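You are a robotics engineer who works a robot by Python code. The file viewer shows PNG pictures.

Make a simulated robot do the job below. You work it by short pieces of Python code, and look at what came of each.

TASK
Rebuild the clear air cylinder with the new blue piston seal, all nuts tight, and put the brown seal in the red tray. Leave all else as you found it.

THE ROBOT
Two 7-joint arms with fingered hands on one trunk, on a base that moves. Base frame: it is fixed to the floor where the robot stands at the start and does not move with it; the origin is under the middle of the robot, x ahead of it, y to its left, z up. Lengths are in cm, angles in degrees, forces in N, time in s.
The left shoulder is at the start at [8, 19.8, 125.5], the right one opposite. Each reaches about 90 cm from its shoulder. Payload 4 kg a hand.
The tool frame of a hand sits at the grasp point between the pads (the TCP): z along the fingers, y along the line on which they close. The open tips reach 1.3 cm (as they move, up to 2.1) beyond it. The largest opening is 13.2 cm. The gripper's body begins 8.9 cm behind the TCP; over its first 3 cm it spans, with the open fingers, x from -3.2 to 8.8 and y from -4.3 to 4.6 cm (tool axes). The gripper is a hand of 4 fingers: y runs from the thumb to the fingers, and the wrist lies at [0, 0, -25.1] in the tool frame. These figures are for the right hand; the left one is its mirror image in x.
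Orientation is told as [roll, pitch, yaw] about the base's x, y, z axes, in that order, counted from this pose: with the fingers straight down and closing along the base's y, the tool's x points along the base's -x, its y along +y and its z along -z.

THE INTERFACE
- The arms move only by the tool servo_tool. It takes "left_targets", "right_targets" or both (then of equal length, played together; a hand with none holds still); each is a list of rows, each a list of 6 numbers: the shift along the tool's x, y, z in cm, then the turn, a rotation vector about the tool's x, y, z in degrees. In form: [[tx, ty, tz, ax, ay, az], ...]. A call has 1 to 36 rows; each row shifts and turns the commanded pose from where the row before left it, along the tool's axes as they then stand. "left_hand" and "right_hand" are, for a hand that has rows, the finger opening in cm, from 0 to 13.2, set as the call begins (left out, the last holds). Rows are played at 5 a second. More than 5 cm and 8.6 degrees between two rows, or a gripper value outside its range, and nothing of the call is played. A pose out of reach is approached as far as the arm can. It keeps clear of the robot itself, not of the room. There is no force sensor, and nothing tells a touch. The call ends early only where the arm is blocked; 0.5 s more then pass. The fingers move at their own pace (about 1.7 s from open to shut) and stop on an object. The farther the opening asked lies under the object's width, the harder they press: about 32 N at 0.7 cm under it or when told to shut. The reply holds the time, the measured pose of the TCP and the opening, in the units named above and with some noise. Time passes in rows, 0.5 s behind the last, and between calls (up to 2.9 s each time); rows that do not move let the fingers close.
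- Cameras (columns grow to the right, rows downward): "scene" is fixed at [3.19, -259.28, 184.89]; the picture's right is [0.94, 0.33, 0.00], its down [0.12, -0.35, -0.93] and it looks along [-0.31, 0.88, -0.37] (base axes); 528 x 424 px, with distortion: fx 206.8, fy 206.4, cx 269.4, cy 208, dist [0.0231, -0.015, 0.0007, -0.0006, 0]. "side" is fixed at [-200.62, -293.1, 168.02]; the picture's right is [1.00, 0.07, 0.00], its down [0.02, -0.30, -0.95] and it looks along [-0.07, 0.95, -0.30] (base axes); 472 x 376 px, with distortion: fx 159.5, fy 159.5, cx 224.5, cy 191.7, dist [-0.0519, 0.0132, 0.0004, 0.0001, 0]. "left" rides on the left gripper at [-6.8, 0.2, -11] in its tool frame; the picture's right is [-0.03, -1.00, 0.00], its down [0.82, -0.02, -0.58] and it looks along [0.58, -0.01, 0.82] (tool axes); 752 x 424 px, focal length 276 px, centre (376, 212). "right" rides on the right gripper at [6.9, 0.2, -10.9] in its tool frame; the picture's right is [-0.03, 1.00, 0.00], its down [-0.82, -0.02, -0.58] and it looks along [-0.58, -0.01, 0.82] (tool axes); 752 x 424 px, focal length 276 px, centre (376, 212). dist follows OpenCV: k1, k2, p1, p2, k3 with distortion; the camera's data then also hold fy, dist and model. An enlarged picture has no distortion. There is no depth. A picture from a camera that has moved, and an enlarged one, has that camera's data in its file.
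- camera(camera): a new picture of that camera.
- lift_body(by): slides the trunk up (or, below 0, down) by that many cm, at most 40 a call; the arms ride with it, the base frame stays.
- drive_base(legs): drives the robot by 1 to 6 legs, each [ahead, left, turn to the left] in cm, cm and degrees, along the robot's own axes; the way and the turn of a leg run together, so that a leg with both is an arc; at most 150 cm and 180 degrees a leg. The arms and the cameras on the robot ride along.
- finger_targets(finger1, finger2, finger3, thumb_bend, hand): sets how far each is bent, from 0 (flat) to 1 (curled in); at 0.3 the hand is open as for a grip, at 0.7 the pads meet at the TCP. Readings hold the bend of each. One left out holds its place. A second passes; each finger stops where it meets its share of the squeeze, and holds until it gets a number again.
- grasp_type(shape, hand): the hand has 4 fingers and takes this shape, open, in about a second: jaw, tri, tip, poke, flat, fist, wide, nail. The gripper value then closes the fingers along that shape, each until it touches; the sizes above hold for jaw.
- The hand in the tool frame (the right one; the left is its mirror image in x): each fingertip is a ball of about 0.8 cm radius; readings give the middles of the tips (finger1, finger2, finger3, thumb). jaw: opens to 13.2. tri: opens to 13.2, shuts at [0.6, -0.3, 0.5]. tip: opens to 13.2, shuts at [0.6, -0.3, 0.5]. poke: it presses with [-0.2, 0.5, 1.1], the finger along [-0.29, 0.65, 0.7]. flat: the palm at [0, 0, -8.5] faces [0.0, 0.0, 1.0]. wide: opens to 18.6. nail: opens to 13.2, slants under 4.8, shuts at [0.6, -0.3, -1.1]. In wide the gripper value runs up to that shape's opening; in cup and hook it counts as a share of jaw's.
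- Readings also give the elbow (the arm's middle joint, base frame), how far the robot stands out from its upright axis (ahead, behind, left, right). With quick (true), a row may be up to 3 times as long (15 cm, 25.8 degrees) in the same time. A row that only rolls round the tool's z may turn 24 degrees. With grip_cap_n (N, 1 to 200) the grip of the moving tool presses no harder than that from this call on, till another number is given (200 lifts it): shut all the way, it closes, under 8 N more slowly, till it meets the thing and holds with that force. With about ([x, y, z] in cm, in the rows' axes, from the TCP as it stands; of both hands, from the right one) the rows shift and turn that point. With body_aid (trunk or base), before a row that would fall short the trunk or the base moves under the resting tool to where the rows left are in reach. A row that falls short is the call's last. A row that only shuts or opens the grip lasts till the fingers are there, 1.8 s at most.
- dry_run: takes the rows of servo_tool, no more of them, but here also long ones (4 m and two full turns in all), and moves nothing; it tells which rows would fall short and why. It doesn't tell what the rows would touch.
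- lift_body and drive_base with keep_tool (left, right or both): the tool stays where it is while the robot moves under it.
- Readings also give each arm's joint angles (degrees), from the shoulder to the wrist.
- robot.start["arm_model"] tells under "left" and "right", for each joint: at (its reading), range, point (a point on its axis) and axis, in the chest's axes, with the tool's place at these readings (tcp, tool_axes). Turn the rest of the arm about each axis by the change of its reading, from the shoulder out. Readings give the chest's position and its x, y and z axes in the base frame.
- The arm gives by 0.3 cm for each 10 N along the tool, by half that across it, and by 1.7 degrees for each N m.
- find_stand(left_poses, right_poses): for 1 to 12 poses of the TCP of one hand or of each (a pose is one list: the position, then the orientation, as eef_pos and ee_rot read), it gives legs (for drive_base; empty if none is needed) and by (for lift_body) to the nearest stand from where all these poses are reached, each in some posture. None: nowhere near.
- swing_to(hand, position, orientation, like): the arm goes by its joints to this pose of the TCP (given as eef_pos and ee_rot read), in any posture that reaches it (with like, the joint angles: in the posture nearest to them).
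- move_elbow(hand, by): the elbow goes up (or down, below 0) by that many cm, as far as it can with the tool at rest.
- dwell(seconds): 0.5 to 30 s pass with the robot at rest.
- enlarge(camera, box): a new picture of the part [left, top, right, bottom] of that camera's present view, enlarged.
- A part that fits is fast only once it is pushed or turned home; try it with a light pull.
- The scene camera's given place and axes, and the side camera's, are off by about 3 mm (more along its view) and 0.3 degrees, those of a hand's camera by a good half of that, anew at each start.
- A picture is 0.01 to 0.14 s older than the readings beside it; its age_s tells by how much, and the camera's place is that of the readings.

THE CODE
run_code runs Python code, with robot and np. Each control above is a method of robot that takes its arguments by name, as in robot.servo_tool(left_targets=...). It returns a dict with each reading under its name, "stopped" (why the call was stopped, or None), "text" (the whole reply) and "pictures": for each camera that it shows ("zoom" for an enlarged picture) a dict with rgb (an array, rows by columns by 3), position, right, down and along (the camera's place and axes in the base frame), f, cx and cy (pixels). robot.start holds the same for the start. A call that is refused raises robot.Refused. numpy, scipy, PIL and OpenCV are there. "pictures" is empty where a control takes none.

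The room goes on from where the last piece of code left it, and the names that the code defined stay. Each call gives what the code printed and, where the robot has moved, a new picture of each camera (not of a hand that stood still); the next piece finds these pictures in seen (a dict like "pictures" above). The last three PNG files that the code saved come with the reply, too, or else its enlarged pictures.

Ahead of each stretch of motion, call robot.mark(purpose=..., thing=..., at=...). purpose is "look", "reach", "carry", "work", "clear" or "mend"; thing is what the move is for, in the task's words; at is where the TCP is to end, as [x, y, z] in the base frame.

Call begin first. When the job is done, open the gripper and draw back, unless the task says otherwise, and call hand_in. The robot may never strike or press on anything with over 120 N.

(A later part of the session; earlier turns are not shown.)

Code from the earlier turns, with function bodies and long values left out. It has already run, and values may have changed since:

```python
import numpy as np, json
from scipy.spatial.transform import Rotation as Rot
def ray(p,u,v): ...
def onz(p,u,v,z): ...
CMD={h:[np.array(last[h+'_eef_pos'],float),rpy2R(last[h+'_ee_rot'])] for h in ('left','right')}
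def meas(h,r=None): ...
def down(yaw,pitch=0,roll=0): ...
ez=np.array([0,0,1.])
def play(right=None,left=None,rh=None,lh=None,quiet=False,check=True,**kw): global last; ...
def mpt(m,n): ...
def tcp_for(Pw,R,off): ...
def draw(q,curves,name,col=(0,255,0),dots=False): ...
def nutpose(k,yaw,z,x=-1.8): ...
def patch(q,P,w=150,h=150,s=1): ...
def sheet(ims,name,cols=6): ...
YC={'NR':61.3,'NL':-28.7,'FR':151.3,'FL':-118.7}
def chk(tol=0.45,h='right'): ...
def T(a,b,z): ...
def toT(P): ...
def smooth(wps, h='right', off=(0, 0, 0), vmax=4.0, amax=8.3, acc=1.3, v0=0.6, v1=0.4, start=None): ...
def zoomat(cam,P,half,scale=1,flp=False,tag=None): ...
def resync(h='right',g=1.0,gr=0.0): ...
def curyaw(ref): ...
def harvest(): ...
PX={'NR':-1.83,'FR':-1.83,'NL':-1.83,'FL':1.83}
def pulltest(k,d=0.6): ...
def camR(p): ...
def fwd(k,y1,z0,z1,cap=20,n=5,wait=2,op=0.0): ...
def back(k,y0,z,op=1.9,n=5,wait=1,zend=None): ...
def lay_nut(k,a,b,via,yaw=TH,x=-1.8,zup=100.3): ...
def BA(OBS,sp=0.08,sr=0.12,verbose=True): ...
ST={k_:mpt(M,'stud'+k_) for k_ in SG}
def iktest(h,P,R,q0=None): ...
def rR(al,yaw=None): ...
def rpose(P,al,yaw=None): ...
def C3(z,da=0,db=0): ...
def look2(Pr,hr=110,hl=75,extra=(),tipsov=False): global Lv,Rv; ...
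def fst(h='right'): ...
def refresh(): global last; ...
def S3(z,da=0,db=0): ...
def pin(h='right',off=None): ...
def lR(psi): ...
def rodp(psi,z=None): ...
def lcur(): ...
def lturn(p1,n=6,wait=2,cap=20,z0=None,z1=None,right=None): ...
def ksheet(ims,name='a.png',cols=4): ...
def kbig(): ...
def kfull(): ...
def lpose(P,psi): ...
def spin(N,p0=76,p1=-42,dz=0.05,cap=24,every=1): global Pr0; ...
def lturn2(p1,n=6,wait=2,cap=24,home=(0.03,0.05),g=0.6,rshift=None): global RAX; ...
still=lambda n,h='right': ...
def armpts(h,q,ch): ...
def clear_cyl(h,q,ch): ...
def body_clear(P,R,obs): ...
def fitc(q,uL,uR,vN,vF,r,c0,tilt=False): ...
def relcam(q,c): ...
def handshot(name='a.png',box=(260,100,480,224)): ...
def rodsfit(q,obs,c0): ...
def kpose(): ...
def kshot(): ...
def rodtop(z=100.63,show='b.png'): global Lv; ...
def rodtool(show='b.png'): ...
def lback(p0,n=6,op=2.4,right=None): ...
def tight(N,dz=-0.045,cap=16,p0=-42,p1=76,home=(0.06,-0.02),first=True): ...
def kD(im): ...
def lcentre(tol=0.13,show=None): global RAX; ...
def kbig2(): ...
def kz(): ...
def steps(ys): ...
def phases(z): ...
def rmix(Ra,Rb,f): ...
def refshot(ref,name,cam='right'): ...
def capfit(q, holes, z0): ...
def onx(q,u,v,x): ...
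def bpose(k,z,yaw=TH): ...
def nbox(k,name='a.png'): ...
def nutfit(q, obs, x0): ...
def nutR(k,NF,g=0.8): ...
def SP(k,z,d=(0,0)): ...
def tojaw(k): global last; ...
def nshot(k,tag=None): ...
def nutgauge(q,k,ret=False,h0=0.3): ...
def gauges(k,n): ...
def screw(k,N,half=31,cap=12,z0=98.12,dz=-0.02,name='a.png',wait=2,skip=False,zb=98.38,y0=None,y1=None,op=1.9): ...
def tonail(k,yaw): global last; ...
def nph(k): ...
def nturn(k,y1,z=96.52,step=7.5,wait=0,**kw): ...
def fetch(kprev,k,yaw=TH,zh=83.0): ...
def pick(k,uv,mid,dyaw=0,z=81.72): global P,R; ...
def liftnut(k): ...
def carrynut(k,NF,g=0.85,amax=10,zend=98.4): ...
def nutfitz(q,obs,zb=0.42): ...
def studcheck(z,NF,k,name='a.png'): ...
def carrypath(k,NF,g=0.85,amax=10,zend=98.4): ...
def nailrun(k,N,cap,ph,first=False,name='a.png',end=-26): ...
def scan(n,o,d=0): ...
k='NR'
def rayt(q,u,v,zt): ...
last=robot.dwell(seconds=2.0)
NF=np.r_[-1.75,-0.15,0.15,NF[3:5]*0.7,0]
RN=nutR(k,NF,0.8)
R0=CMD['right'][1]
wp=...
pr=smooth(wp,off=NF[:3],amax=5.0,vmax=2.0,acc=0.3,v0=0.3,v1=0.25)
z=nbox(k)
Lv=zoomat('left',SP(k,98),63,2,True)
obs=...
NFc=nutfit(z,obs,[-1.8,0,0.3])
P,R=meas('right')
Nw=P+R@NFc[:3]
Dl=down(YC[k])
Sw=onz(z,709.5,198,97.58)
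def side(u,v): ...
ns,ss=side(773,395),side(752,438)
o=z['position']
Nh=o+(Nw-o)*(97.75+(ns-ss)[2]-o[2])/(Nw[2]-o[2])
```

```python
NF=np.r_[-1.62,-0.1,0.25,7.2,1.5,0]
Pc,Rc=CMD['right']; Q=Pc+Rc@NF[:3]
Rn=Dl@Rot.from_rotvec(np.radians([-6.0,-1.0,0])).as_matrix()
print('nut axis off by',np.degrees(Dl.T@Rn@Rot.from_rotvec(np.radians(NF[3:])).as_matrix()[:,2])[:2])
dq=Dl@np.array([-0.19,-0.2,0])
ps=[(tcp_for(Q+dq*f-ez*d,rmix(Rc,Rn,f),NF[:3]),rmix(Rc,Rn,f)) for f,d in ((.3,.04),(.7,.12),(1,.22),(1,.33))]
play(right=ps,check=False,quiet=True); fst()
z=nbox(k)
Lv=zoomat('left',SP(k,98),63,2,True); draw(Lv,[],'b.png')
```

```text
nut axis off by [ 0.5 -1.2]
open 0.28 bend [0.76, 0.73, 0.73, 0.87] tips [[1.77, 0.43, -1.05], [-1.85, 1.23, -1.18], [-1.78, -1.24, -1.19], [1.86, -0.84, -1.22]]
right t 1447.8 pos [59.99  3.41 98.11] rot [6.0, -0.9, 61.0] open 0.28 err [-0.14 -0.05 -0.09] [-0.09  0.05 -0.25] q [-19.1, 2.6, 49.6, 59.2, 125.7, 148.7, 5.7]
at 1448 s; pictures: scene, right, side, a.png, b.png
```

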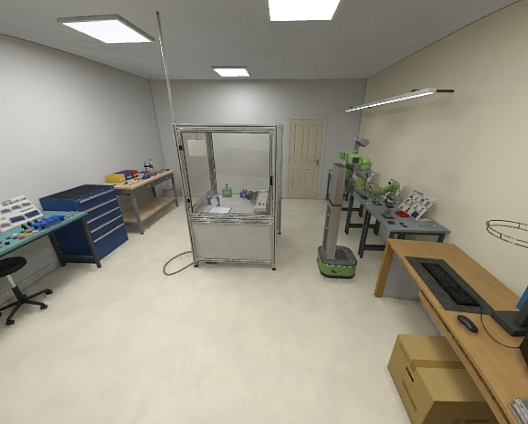

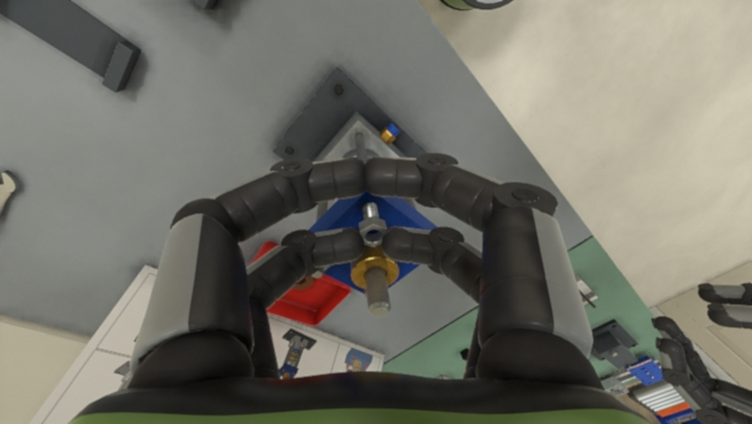

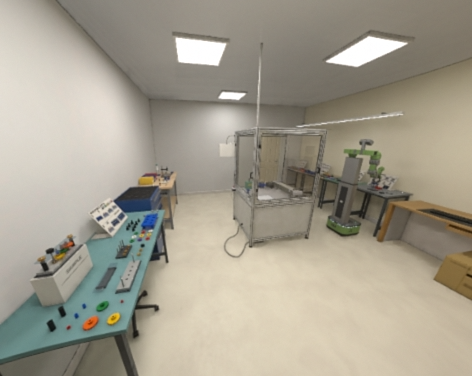

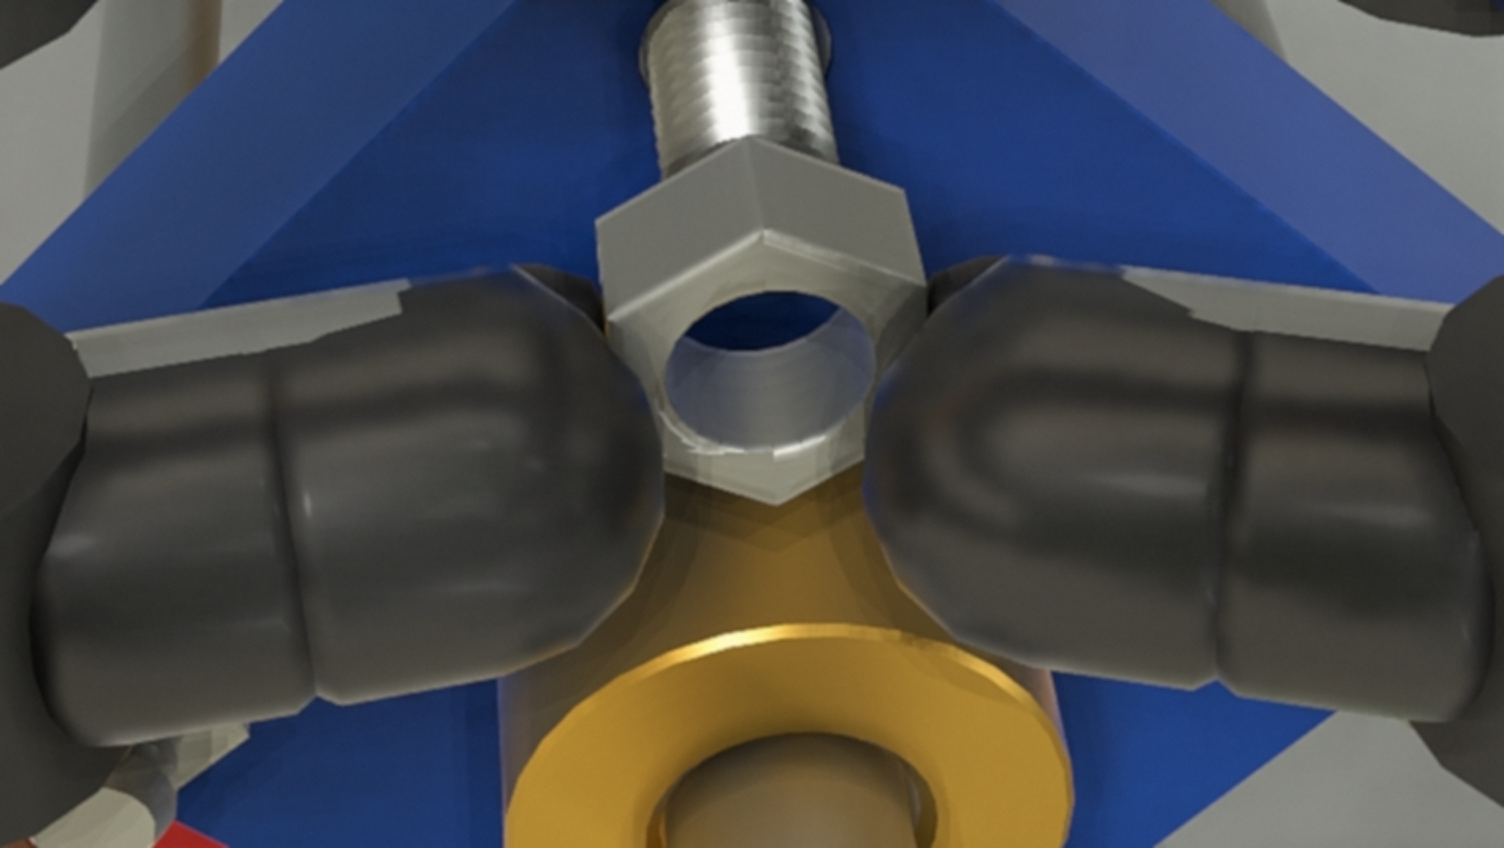

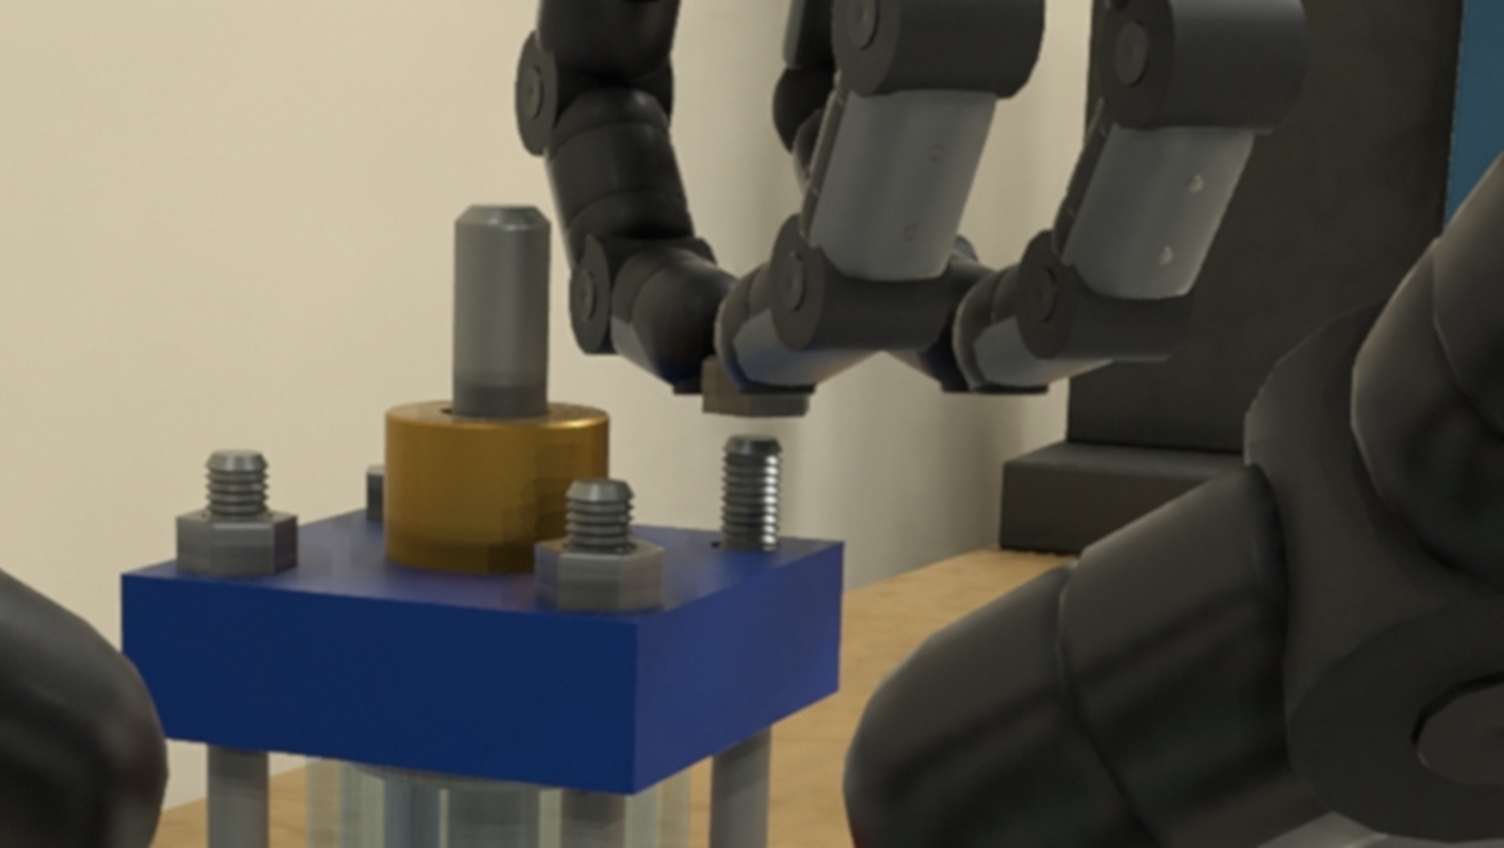

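```python
Pc,Rc=CMD['right']; d=Dl@np.array([-0.02,0.01,0])
play(right=[(Pc+d-ez*h,Rc) for h in (0.15,0.38,0.63,0.88,1.08)],check=False,quiet=True); fst()
z=nbox(k)
```

```text
open 0.28 bend [0.76, 0.73, 0.73, 0.87] tips [[1.77, 0.43, -1.05], [-1.85, 1.23, -1.18], [-1.78, -1.24, -1.19], [1.86, -0.84, -1.22]]
right t 1449.1 pos [60.03  3.62 97.1 ] rot [5.9, -1.0, 61.0] open 0.28 err [-0.1   0.13 -0.02] [-0.05 -0.09 -0.25] q [-19.1, 3.4, 47.0, 60.1, 127.5, 146.2, 7.5]
at 1449 s; pictures: scene, right, side, a.png
```

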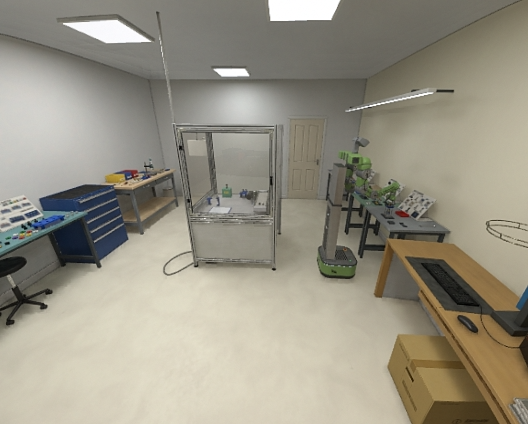

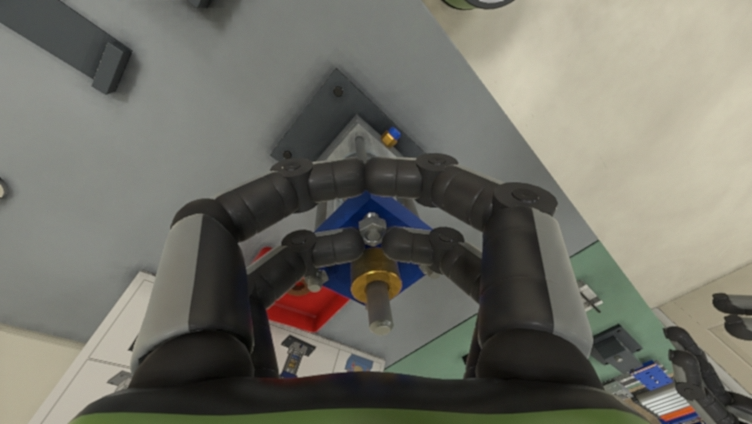

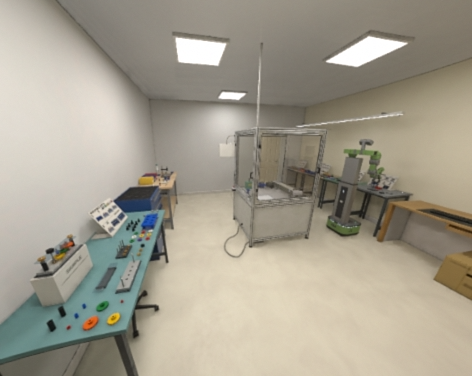

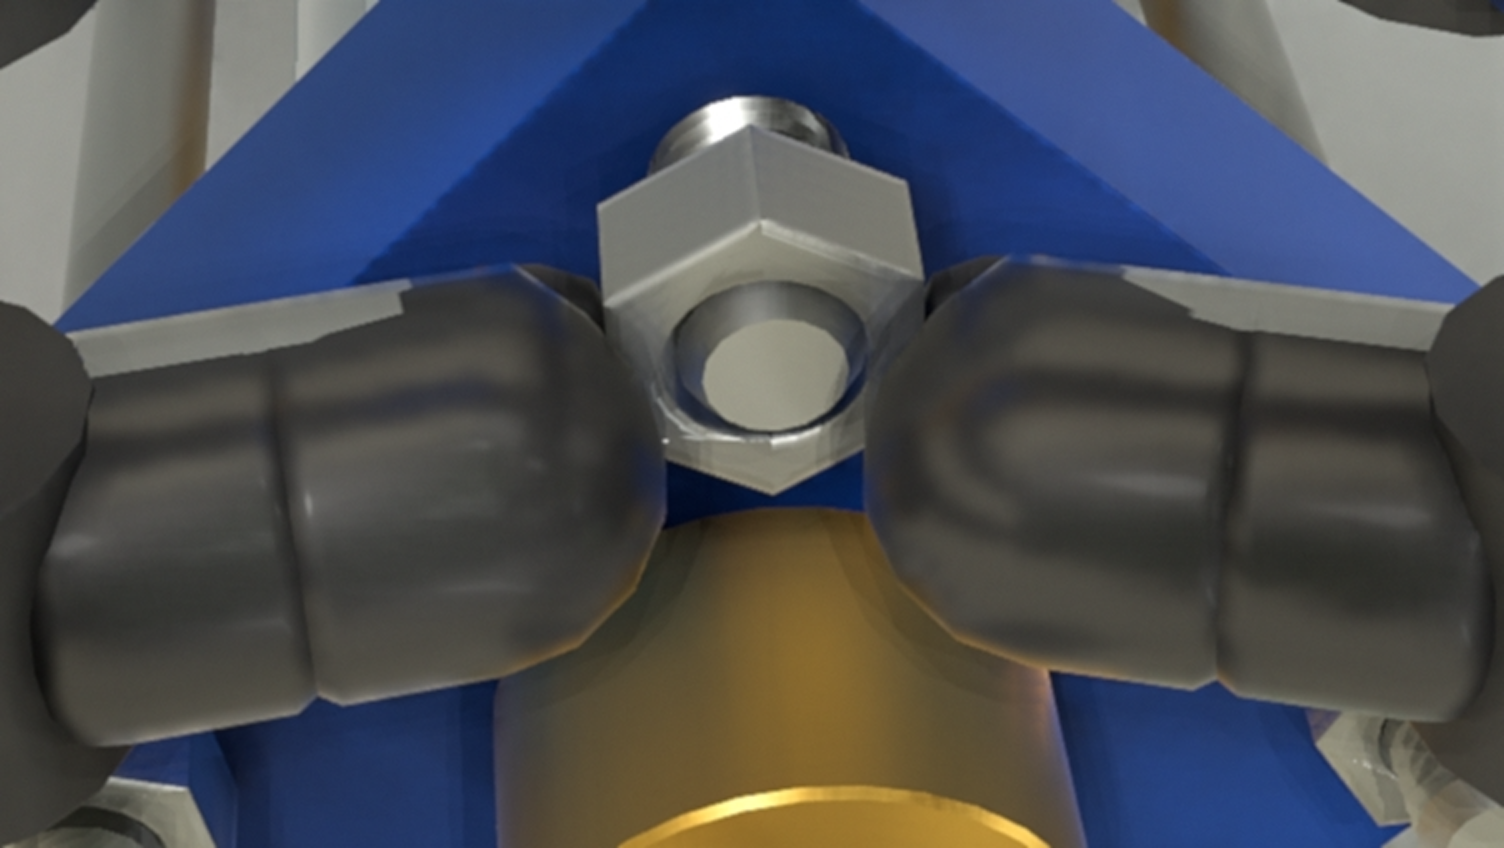

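```python
tojaw(k)
screw(k,9,half=31,cap=12,z0=98.1,y0=YC[k]); gauges(k,9)
```

```text
0 dt 0.8 1.9 back [-0.07  0.02 -0.14] err [-0.08  0.16 -0.17] yaw 29.8 tips 0.72 -1.02
1 dt 1.5 2.3 back [-0.03 -0.07 -0.05] err [-0.02  0.   -0.03] yaw 30.0 tips 0.98 -1.12
2 dt 1.3 2.4 back [ 0.01 -0.01  0.1 ] err [-0.04  0.13 -0.11] yaw 30.2 tips 0.76 -0.98
3 dt 1.5 2.2 back [ 0.04  0.05 -0.09] err [-0.05  0.02 -0.07] yaw 30.3 tips 0.79 -0.76
4 dt 1.5 1.9 back [ 0.11 -0.05 -0.03] err [-0.19  0.21 -0.03] yaw 30.0 tips 0.66 -1.06
5 dt 1.6 2.5 back [-0.02  0.05 -0.14] err [-0.15  0.13 -0.09] yaw 29.8 tips 1.11 -1.21
6 dt 1.2 2.0 back [0.02 0.06 0.07] err [-0.11  0.08 -0.13] yaw 30.2 tips 0.74 -1.04
7 dt 1.2 2.2 back [-0.04  0.11 -0.13] err [ 0.07  0.   -0.06] yaw 30.2 tips 0.84 -0.91
8 dt 1.3 2.4 back [-0.04  0.04  0.01] err [-0.05  0.06  0.02] yaw 30.1 tips 1.02 -1.18
[(0.524, 44.936, 0.003), (0.472, 20.191, -0.002), (0.459, 22.551, -0.005), (0.517, 17.688, 0.001), (0.486, 21.949, -0.011), (0.431, 16.46, -0.013), (0.398, 23.04, -0.009), (0.388, 18.583, -0.004), (0.376, 21.333, -0.003)]
at 1487 s; pictures: scene, right, side, a.png
```

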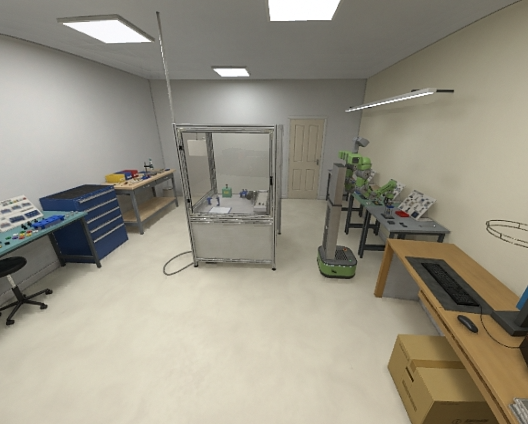

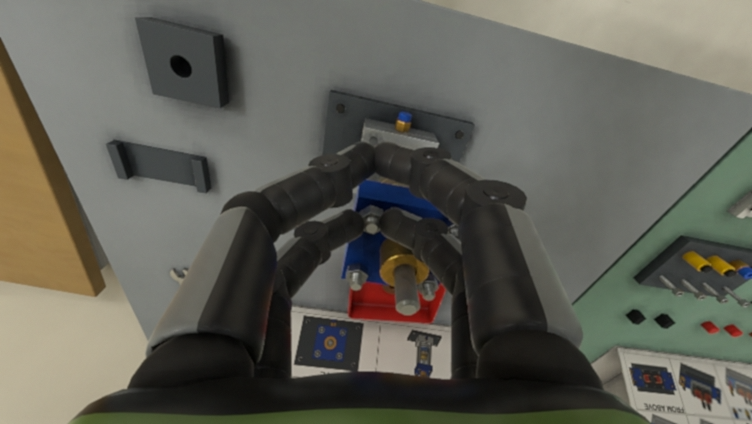

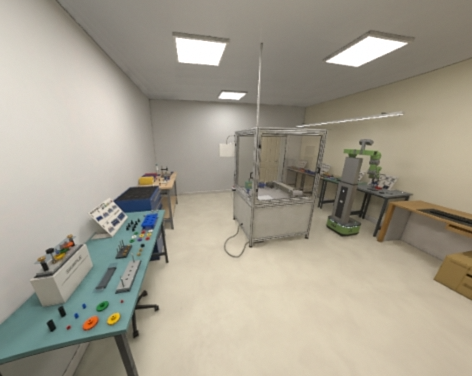

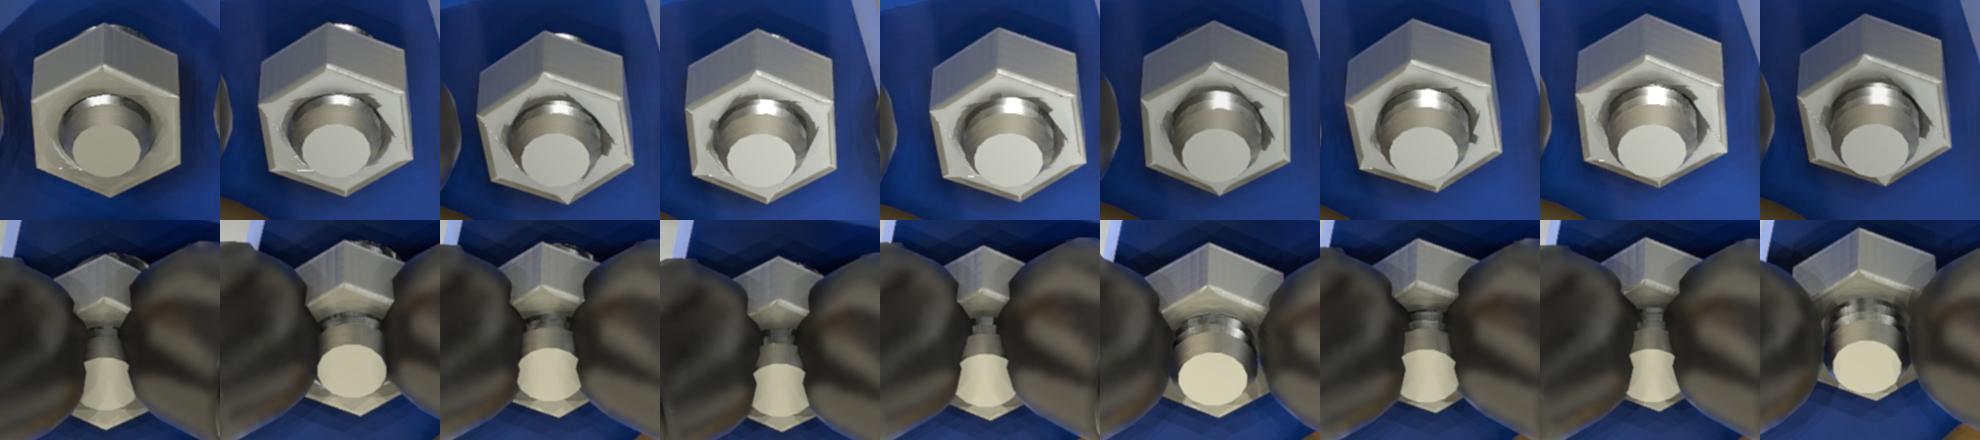

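```python
screw(k,7,half=31,cap=12,z0=98.08,name='b.png'); gauges(k,7)
screw(k,7,half=32,cap=12,z0=98.05); gauges(k,7)
```

```text
0 dt 1.2 2.1 back [ 0.02 -0.07  0.13] err [0.04 0.28 0.  ] yaw 29.8 tips 0.99 -1.34
1 dt 1.2 2.3 back [ 0.04  0.08 -0.13] err [-0.01  0.14  0.  ] yaw 30.1 tips 1.12 -1.26
2 dt 1.3 2.1 back [-0.05  0.03 -0.02] err [0.08 0.22 0.42] yaw 30.4 tips 0.65 -1.03
3 dt 1.3 2.1 back [ 0.1   0.01 -0.02] err [-0.11  0.12  0.27] yaw 30.1 tips 0.8 -0.88
4 dt 1.3 2.1 back [-0.    0.15 -0.03] err [0.07 0.22 0.36] yaw 30.0 tips 0.74 -0.89
5 dt 1.4 2.3 back [ 0.02 -0.    0.12] err [-0.03  0.07  0.11] yaw 30.2 tips 0.82 -0.87
6 dt 1.2 2.4 back [-0.07 -0.02 -0.08] err [-0.01  0.1   0.33] yaw 30.1 tips 0.81 -0.89
[(0.352, 23.541, -0.004), (0.336, 19.865, -0.002), (0.318, 22.679, -0.003), (0.309, 15.522, -0.001), (0.27, 14.297, -0.006), (0.258, 15.305, -0.002), (0.261, 20.822, -0.004)]
0 dt 1.3 2.2 back [-0.1  -0.03 -0.03] err [ 0.15 -0.01 -0.03] yaw 29.0 tips 0.79 -0.91
1 dt 1.8 2.1 back [ 0.08 -0.02 -0.08] err [ 0.04 -0.08  0.21] yaw 29.1 tips 0.92 -0.82
2 dt 1.4 2.2 back [ 0.16 -0.04  0.02] err [0.09 0.07 0.45] yaw 29.3 tips 0.86 -0.79
3 dt 1.4 2.1 back [-0.01 -0.06 -0.09] err [0.1  0.14 0.41] yaw 29.4 tips 0.78 -0.78
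4 dt 1.4 2.1 back [ 0.09 -0.01 -0.02] err [0.08 0.11 0.3 ] yaw 29.3 tips 0.65 -0.92
5 dt 1.4 2.1 back [0.08 0.14 0.06] err [0.11 0.1  0.38] yaw 29.4 tips 0.73 -0.89
6 dt 1.5 2.3 back [0.08 0.05 0.09] err [0.05 0.11 0.29] yaw 29.2 tips 0.83 -0.84
[(0.242, 21.066, -0.004), (0.226, 20.454, 0.012), (0.19, 14.306, -0.01), (0.18, 18.769, -0.002), (0.136, 14.354, 0.007), (0.123, 14.663, 0.005), (0.118, 14.899, 0.002)]
at 1537 s; pictures: scene, side, b.png, a.png
```

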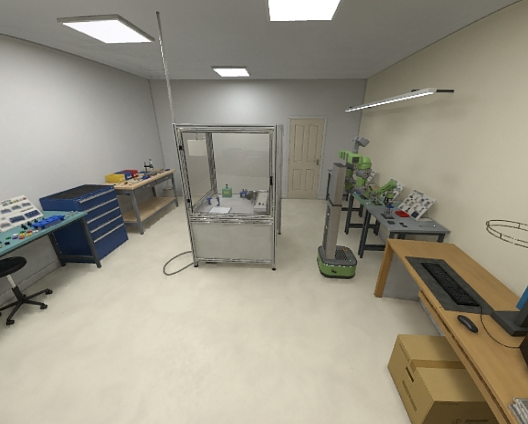

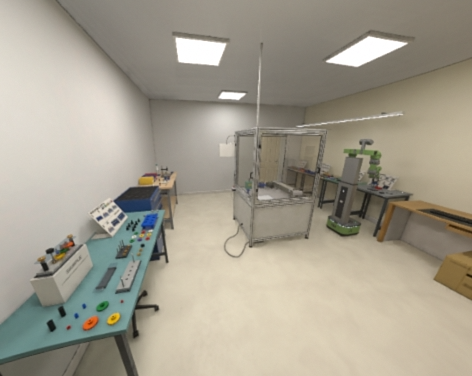

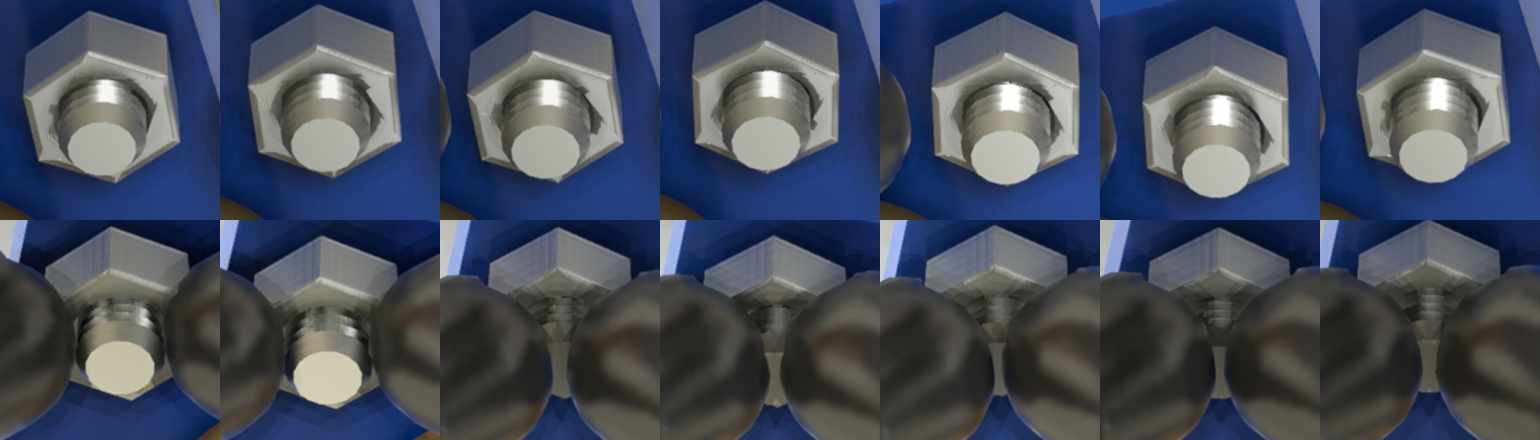

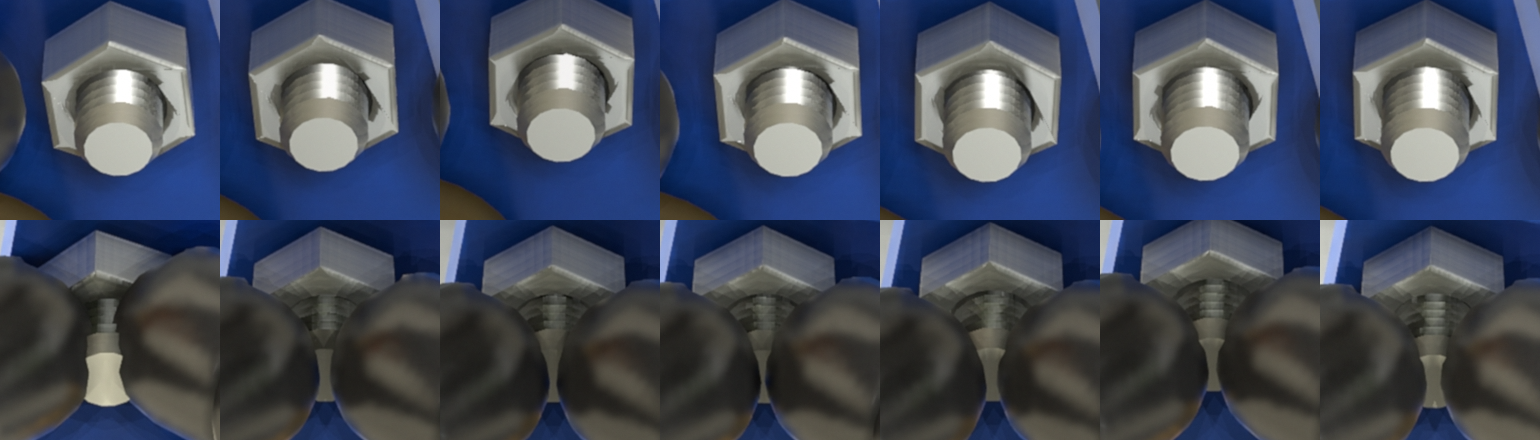

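```python
def nailrun(k,N,cap,ph,first=False,name='a.png',end=-27,PH0=45):
    sh=[]
    for i in range(N):
        rel=(ph-PH0+12)%60-12; y0=min(rel,27)
        if i>0 or not first:
            nturn(k,YC[k]+y0,z=96.58,step=18,wait=1,rh=2.2); resync(g=0.45)
        y0=curyaw(YC[k])-YC[k]
        q=nph(k); g0=nutgauge(q,k)[:2]; sh.append(patch(q,np.r_[ST[k][:2],97.1],260,260,1.0))
        nturn(k,YC[k]+end,step=9,wait=3,rh=0.0,grip_cap_n=cap)
        q=nph(k); g=nutgauge(q,k)[:2]; sh.append(patch(q,np.r_[ST[k][:2],97.1],260,260,1.0))
        gain=(g0[1]-g[1]-4)%60+4; ph=g[1]
        print(i,g0,g,'hand turned %.0f, nut %.0f (mod 60)'%(y0-end,gain))
        if abs((y0-end-gain+30)%60-30)>9: break
    sheet(sh,name,cols=len(sh)); return ph
robot.mark(purpose='work',thing='nut',at=[round(float(v),2) for v in nutpose(k,YC[k]-27,96.52,PX[k])[0]])
tonail(k,YC[k]+27)
ph=nailrun(k,3,200,14.5,first=True)
```

```text
yaw [-0.1, -0.2, 33.8] err [-0.04  0.19  0.01] tips [-1.85  1.06 -1.08] [-1.83 -1.44 -1.16]
0 (0.105, 28.293) (0.1, 28.809) hand turned 54, nut 59 (mod 60)
yaw [0.1, 0.4, 88.1] err [ 0.05 -0.09 -0.02] tips [-1.77  1.91 -1.04] [-1.85 -1.92 -1.1 ]
yaw [0.2, 0.0, 34.1] err [-0.09  0.11  0.09] tips [-1.77  1.09 -1.15] [-1.79 -1.42 -1.09]
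1 (0.086, 28.478) (0.078, 34.94) hand turned 54, nut 54 (mod 60)
yaw [0.2, 0.3, 51.4] err [-0.15  0.14 -0.13] tips [-1.83  2.01 -1.09] [-1.85 -1.86 -1.06]
yaw [-0.1, -0.2, 34.3] err [-0.06  0.05  0.04] tips [-1.81  1.26 -1.17] [-1.73 -1.3  -1.17]
2 (0.081, 36.245) (0.079, 26.29) hand turned 17, nut 10 (mod 60)
at 1556 s; pictures: scene, right, side, a.png
```

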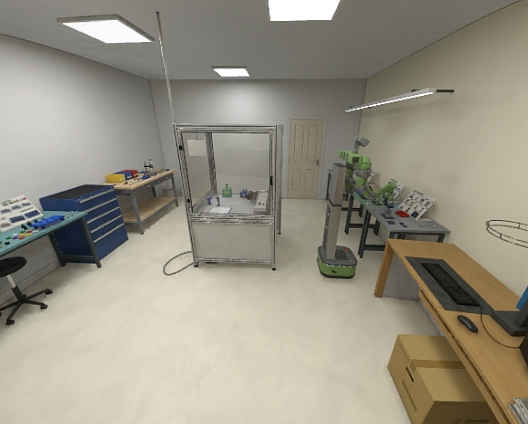

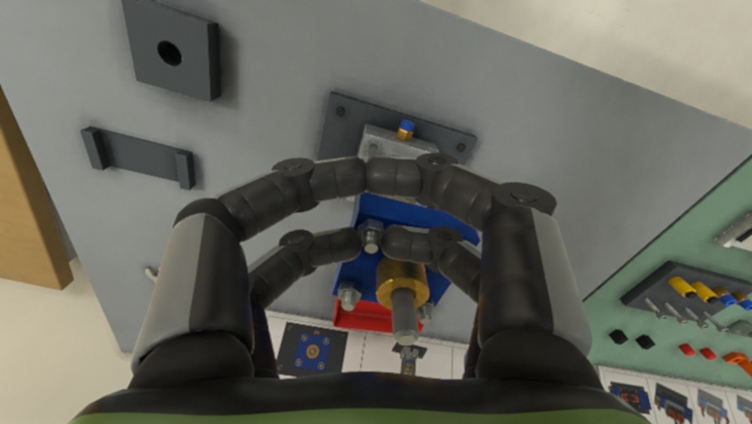

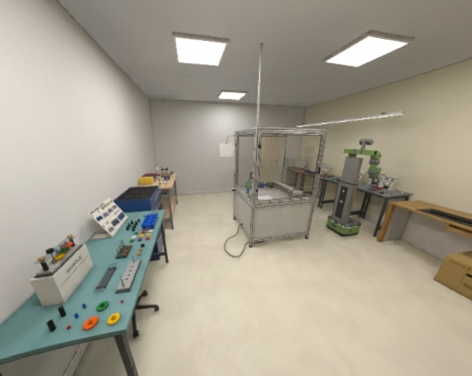

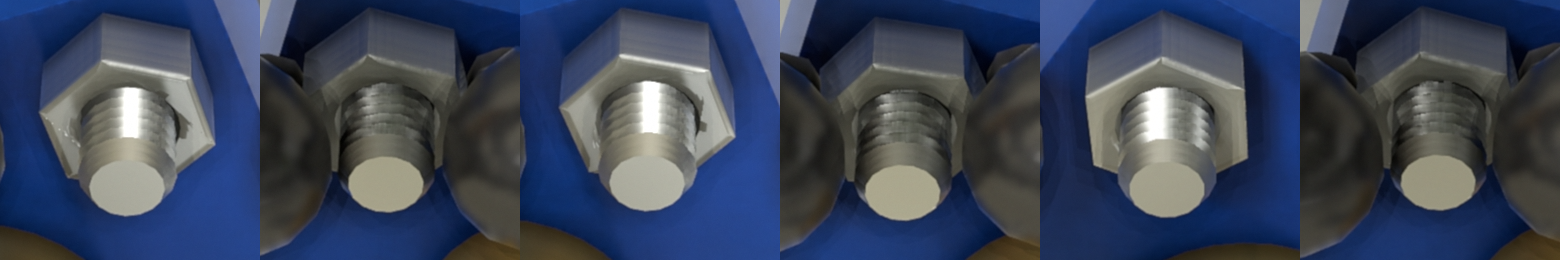

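```python
def half(k,y,**kw):
    nturn(k,YC[k]+y,step=7,**kw); q=nph(k); g=nutgauge(q,k)[:2]
    print(g,'hand leads by %.0f'%((g[1]-(45+y)+10)%60-10)); return q,g
nturn(k,YC[k]+27,z=96.58,step=18,wait=1,rh=2.2); resync(g=0.45)
g0=nutgauge(nph(k),k)[:2]; print(g0)
q,g=half(k,0,wait=3,rh=0.0,grip_cap_n=200); draw(q,[],'b.png')
if 18<(g0[1]-g[1])%60<45:
    q,g=half(k,-27); draw(q,[],'a.png')
```

```text
yaw [-0.1, 0.2, 88.5] err [-0.11  0.06  0.02] tips [-1.85  1.91 -1.08] [-1.79 -1.96 -1.01]
(0.077, 29.108)
yaw [-0.3, -0.1, 61.5] err [-0.01 -0.16  0.1 ] tips [-1.83  1.22 -1.13] [-1.77 -1.3  -1.1 ]
(-0.202, 19.517) hand leads by 35
at 1561 s; pictures: scene, right, side, b.png
```

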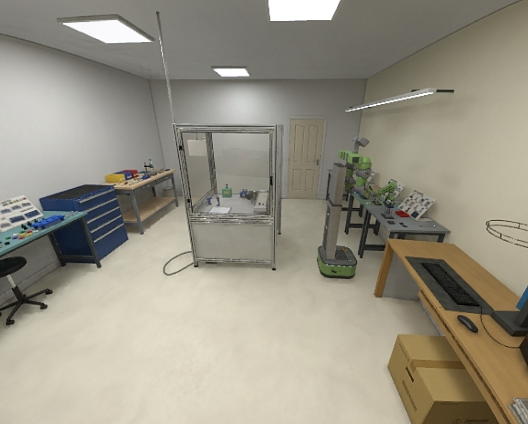

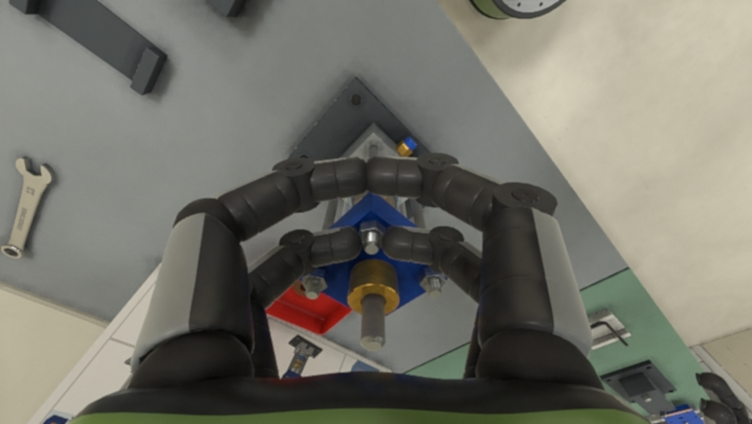

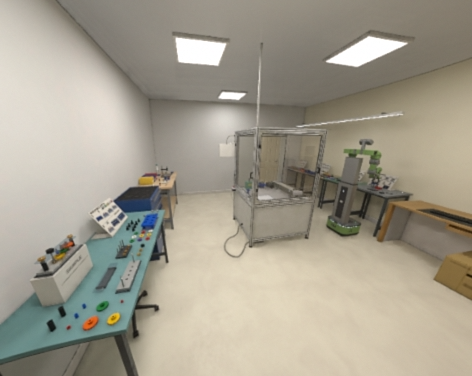

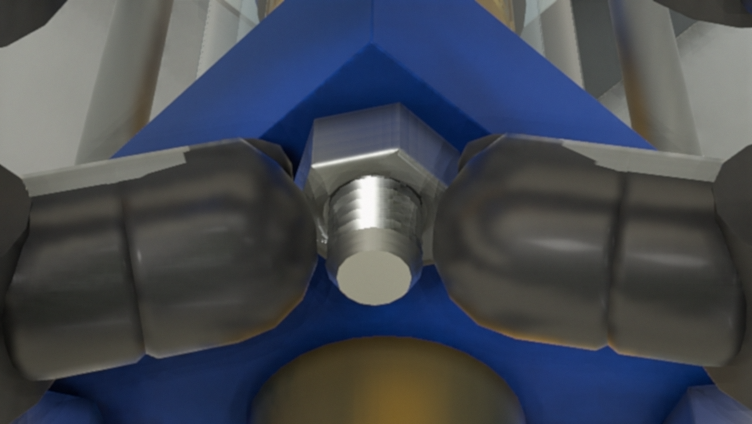

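```python
nturn(k,YC[k]-15,z=96.55,step=8,wait=1,rh=2.1); resync(g=0.45)
q=nph(k); g0=nutgauge(q,k)[:2]; print(g0); draw(q,[],'b.png')
nturn(k,YC[k]-24,step=4.5,wait=4,rh=0.0,grip_cap_n=200); print(nutgauge(nph(k),k)[:2])
nturn(k,YC[k]-34,step=4); q=nph(k); print(nutgauge(q,k)[:2]); draw(q,[],'a.png')
```

```text
yaw [0.0, 0.1, 46.2] err [ 0.09  0.09 -0.08] tips [-1.74  1.85 -1.12] [-1.8  -1.81 -1.16]
(0.075, 27.734)
yaw [-0.2, -0.1, 37.5] err [ 0.09 -0.22  0.13] tips [-1.86  1.3  -1.09] [-1.8  -1.24 -1.08]
(0.074, 28.235)
yaw [-0.3, -0.1, 27.6] err [-0.04 -0.1   0.2 ] tips [-1.86  1.3  -1.09] [-1.8  -1.24 -1.08]
(0.067, 17.192)
at 1566 s; pictures: scene, right, side, b.png, a.png
```

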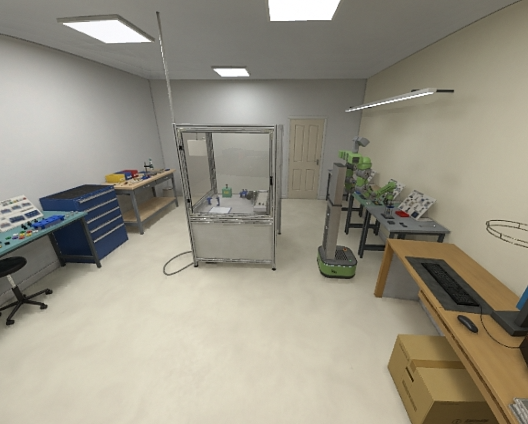

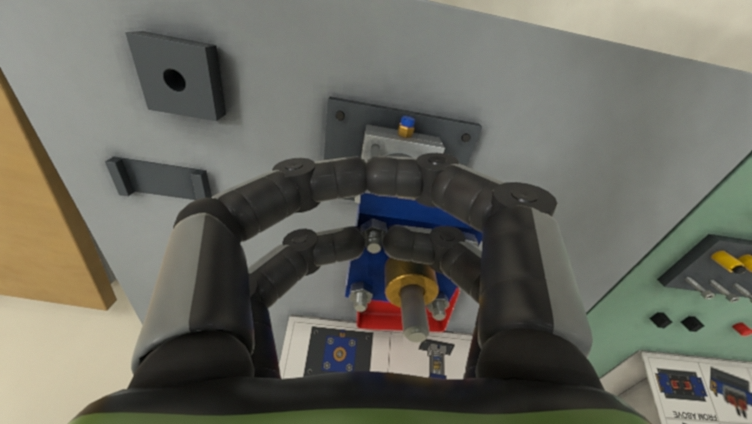

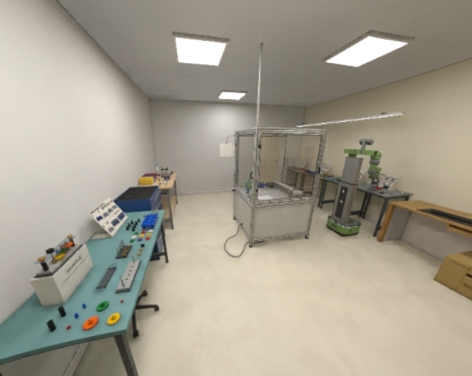

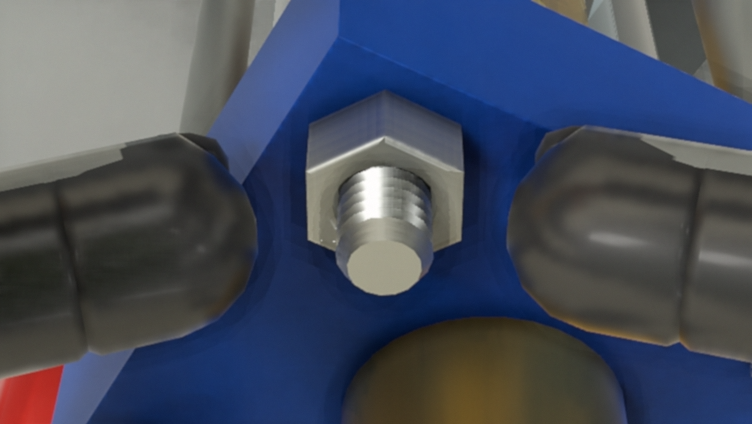

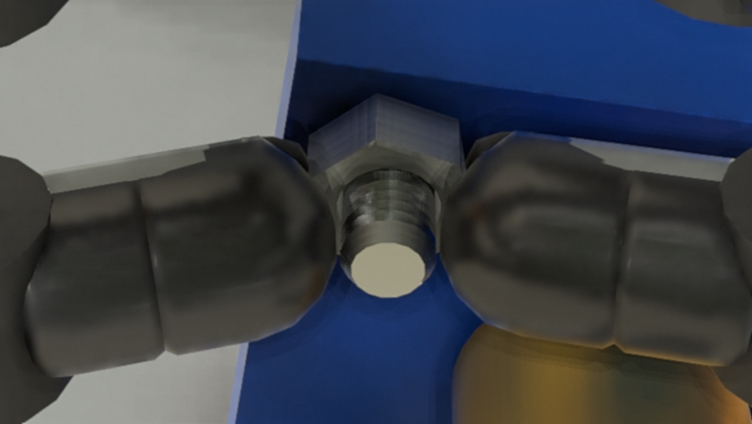

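```python
def creep(k,ys,PH0,**kw):
    for i,y in enumerate(ys):
        y0=curyaw(YC[k]); n=max(1,int(np.ceil(abs(YC[k]+y-y0)/4.6)))
        a=dict(kw) if i==0 else {}; w=a.pop('wait',0)
        play(right=still(w)+[nutpose(k,yy,96.52,PX[k]) for yy in np.linspace(y0,YC[k]+y,n+1)[1:]],check=False,quiet=True,**a); chk(0.6)
        q=nph(k); g=nutgauge(q,k)[:2]; ym=(last['right_ee_rot'][2]-YC[k]+180)%360-180
        lead=(g[1]-(PH0+ym)+10)%60-10
        print('hand %.1f'%ym,g,'leads by %.1f'%lead)
        if lead>14: break
    draw(q,[],'a.png'); return g[1],lead
ph,lead=creep(k,[-39],45)
nturn(k,YC[k]-30,z=96.6,step=9,wait=1,rh=1.7)
rel=min((ph-45+12)%60-12+2,27)
nturn(k,YC[k]+rel,z=96.58,step=15,rh=2.1); resync(g=0.45)
q=nph(k); print(rel,nutgauge(q,k)[:2]); draw(q,[],'b.png')
```

```text
hand -39.0 (0.066, 11.931) leads by 5.9
yaw [0.1, 0.2, 31.1] err [-0.09 -0.04  0.  ] tips [-1.77  1.57 -0.96] [-1.73 -1.64 -1.17]
yaw [-0.1, 0.0, 88.4] err [-0.   -0.08 -0.02] tips [-1.75  1.77 -0.99] [-1.79 -1.85 -1.  ]
27 (0.073, 13.857)
at 1570 s; pictures: scene, right, side, a.png, b.png
```

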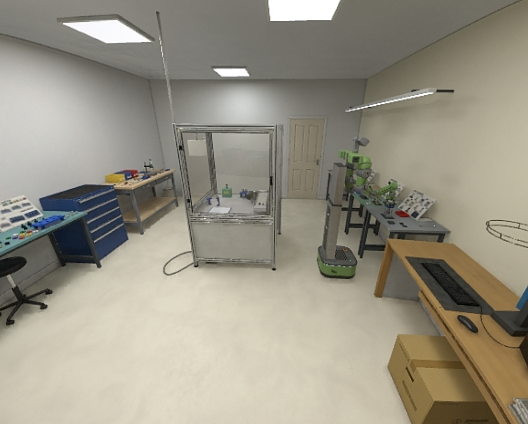

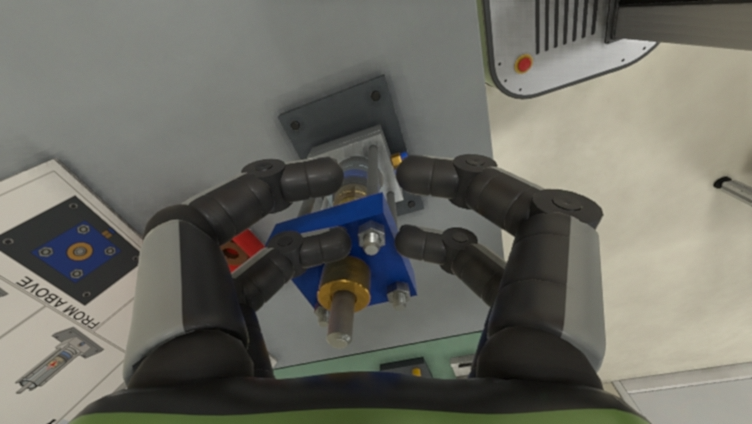

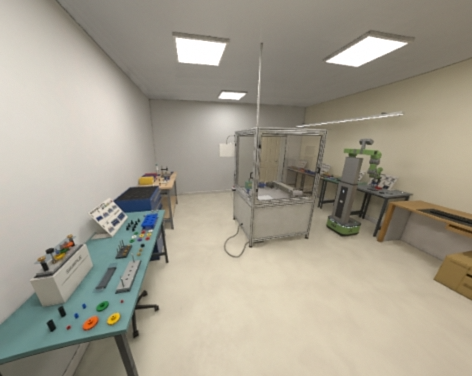

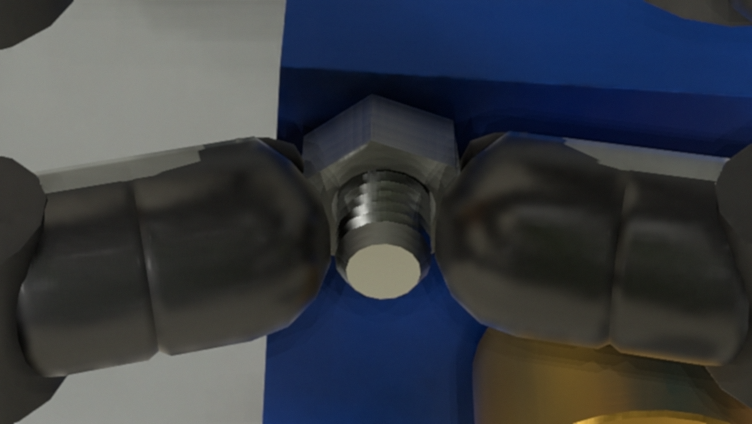

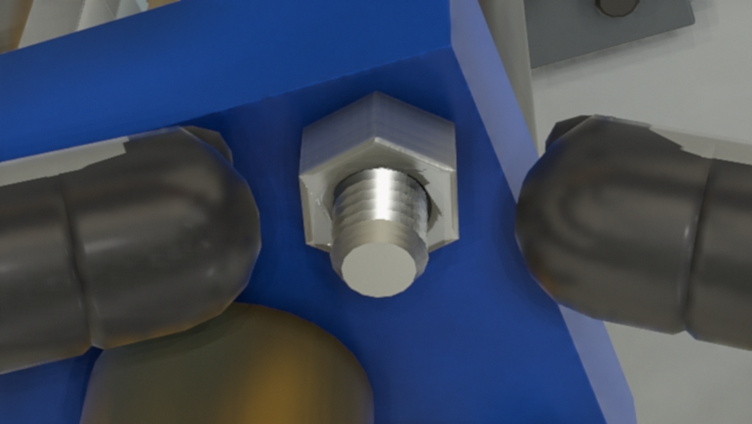

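```python
ph,lead=creep(k,[18,9,0,-9,-18,-27,-36],45,wait=4,rh=0.0,grip_cap_n=200)
```

```text
hand 17.8 (-0.16, 21.565) leads by 18.8
at 1572 s; pictures: scene, right, side, a.png
```

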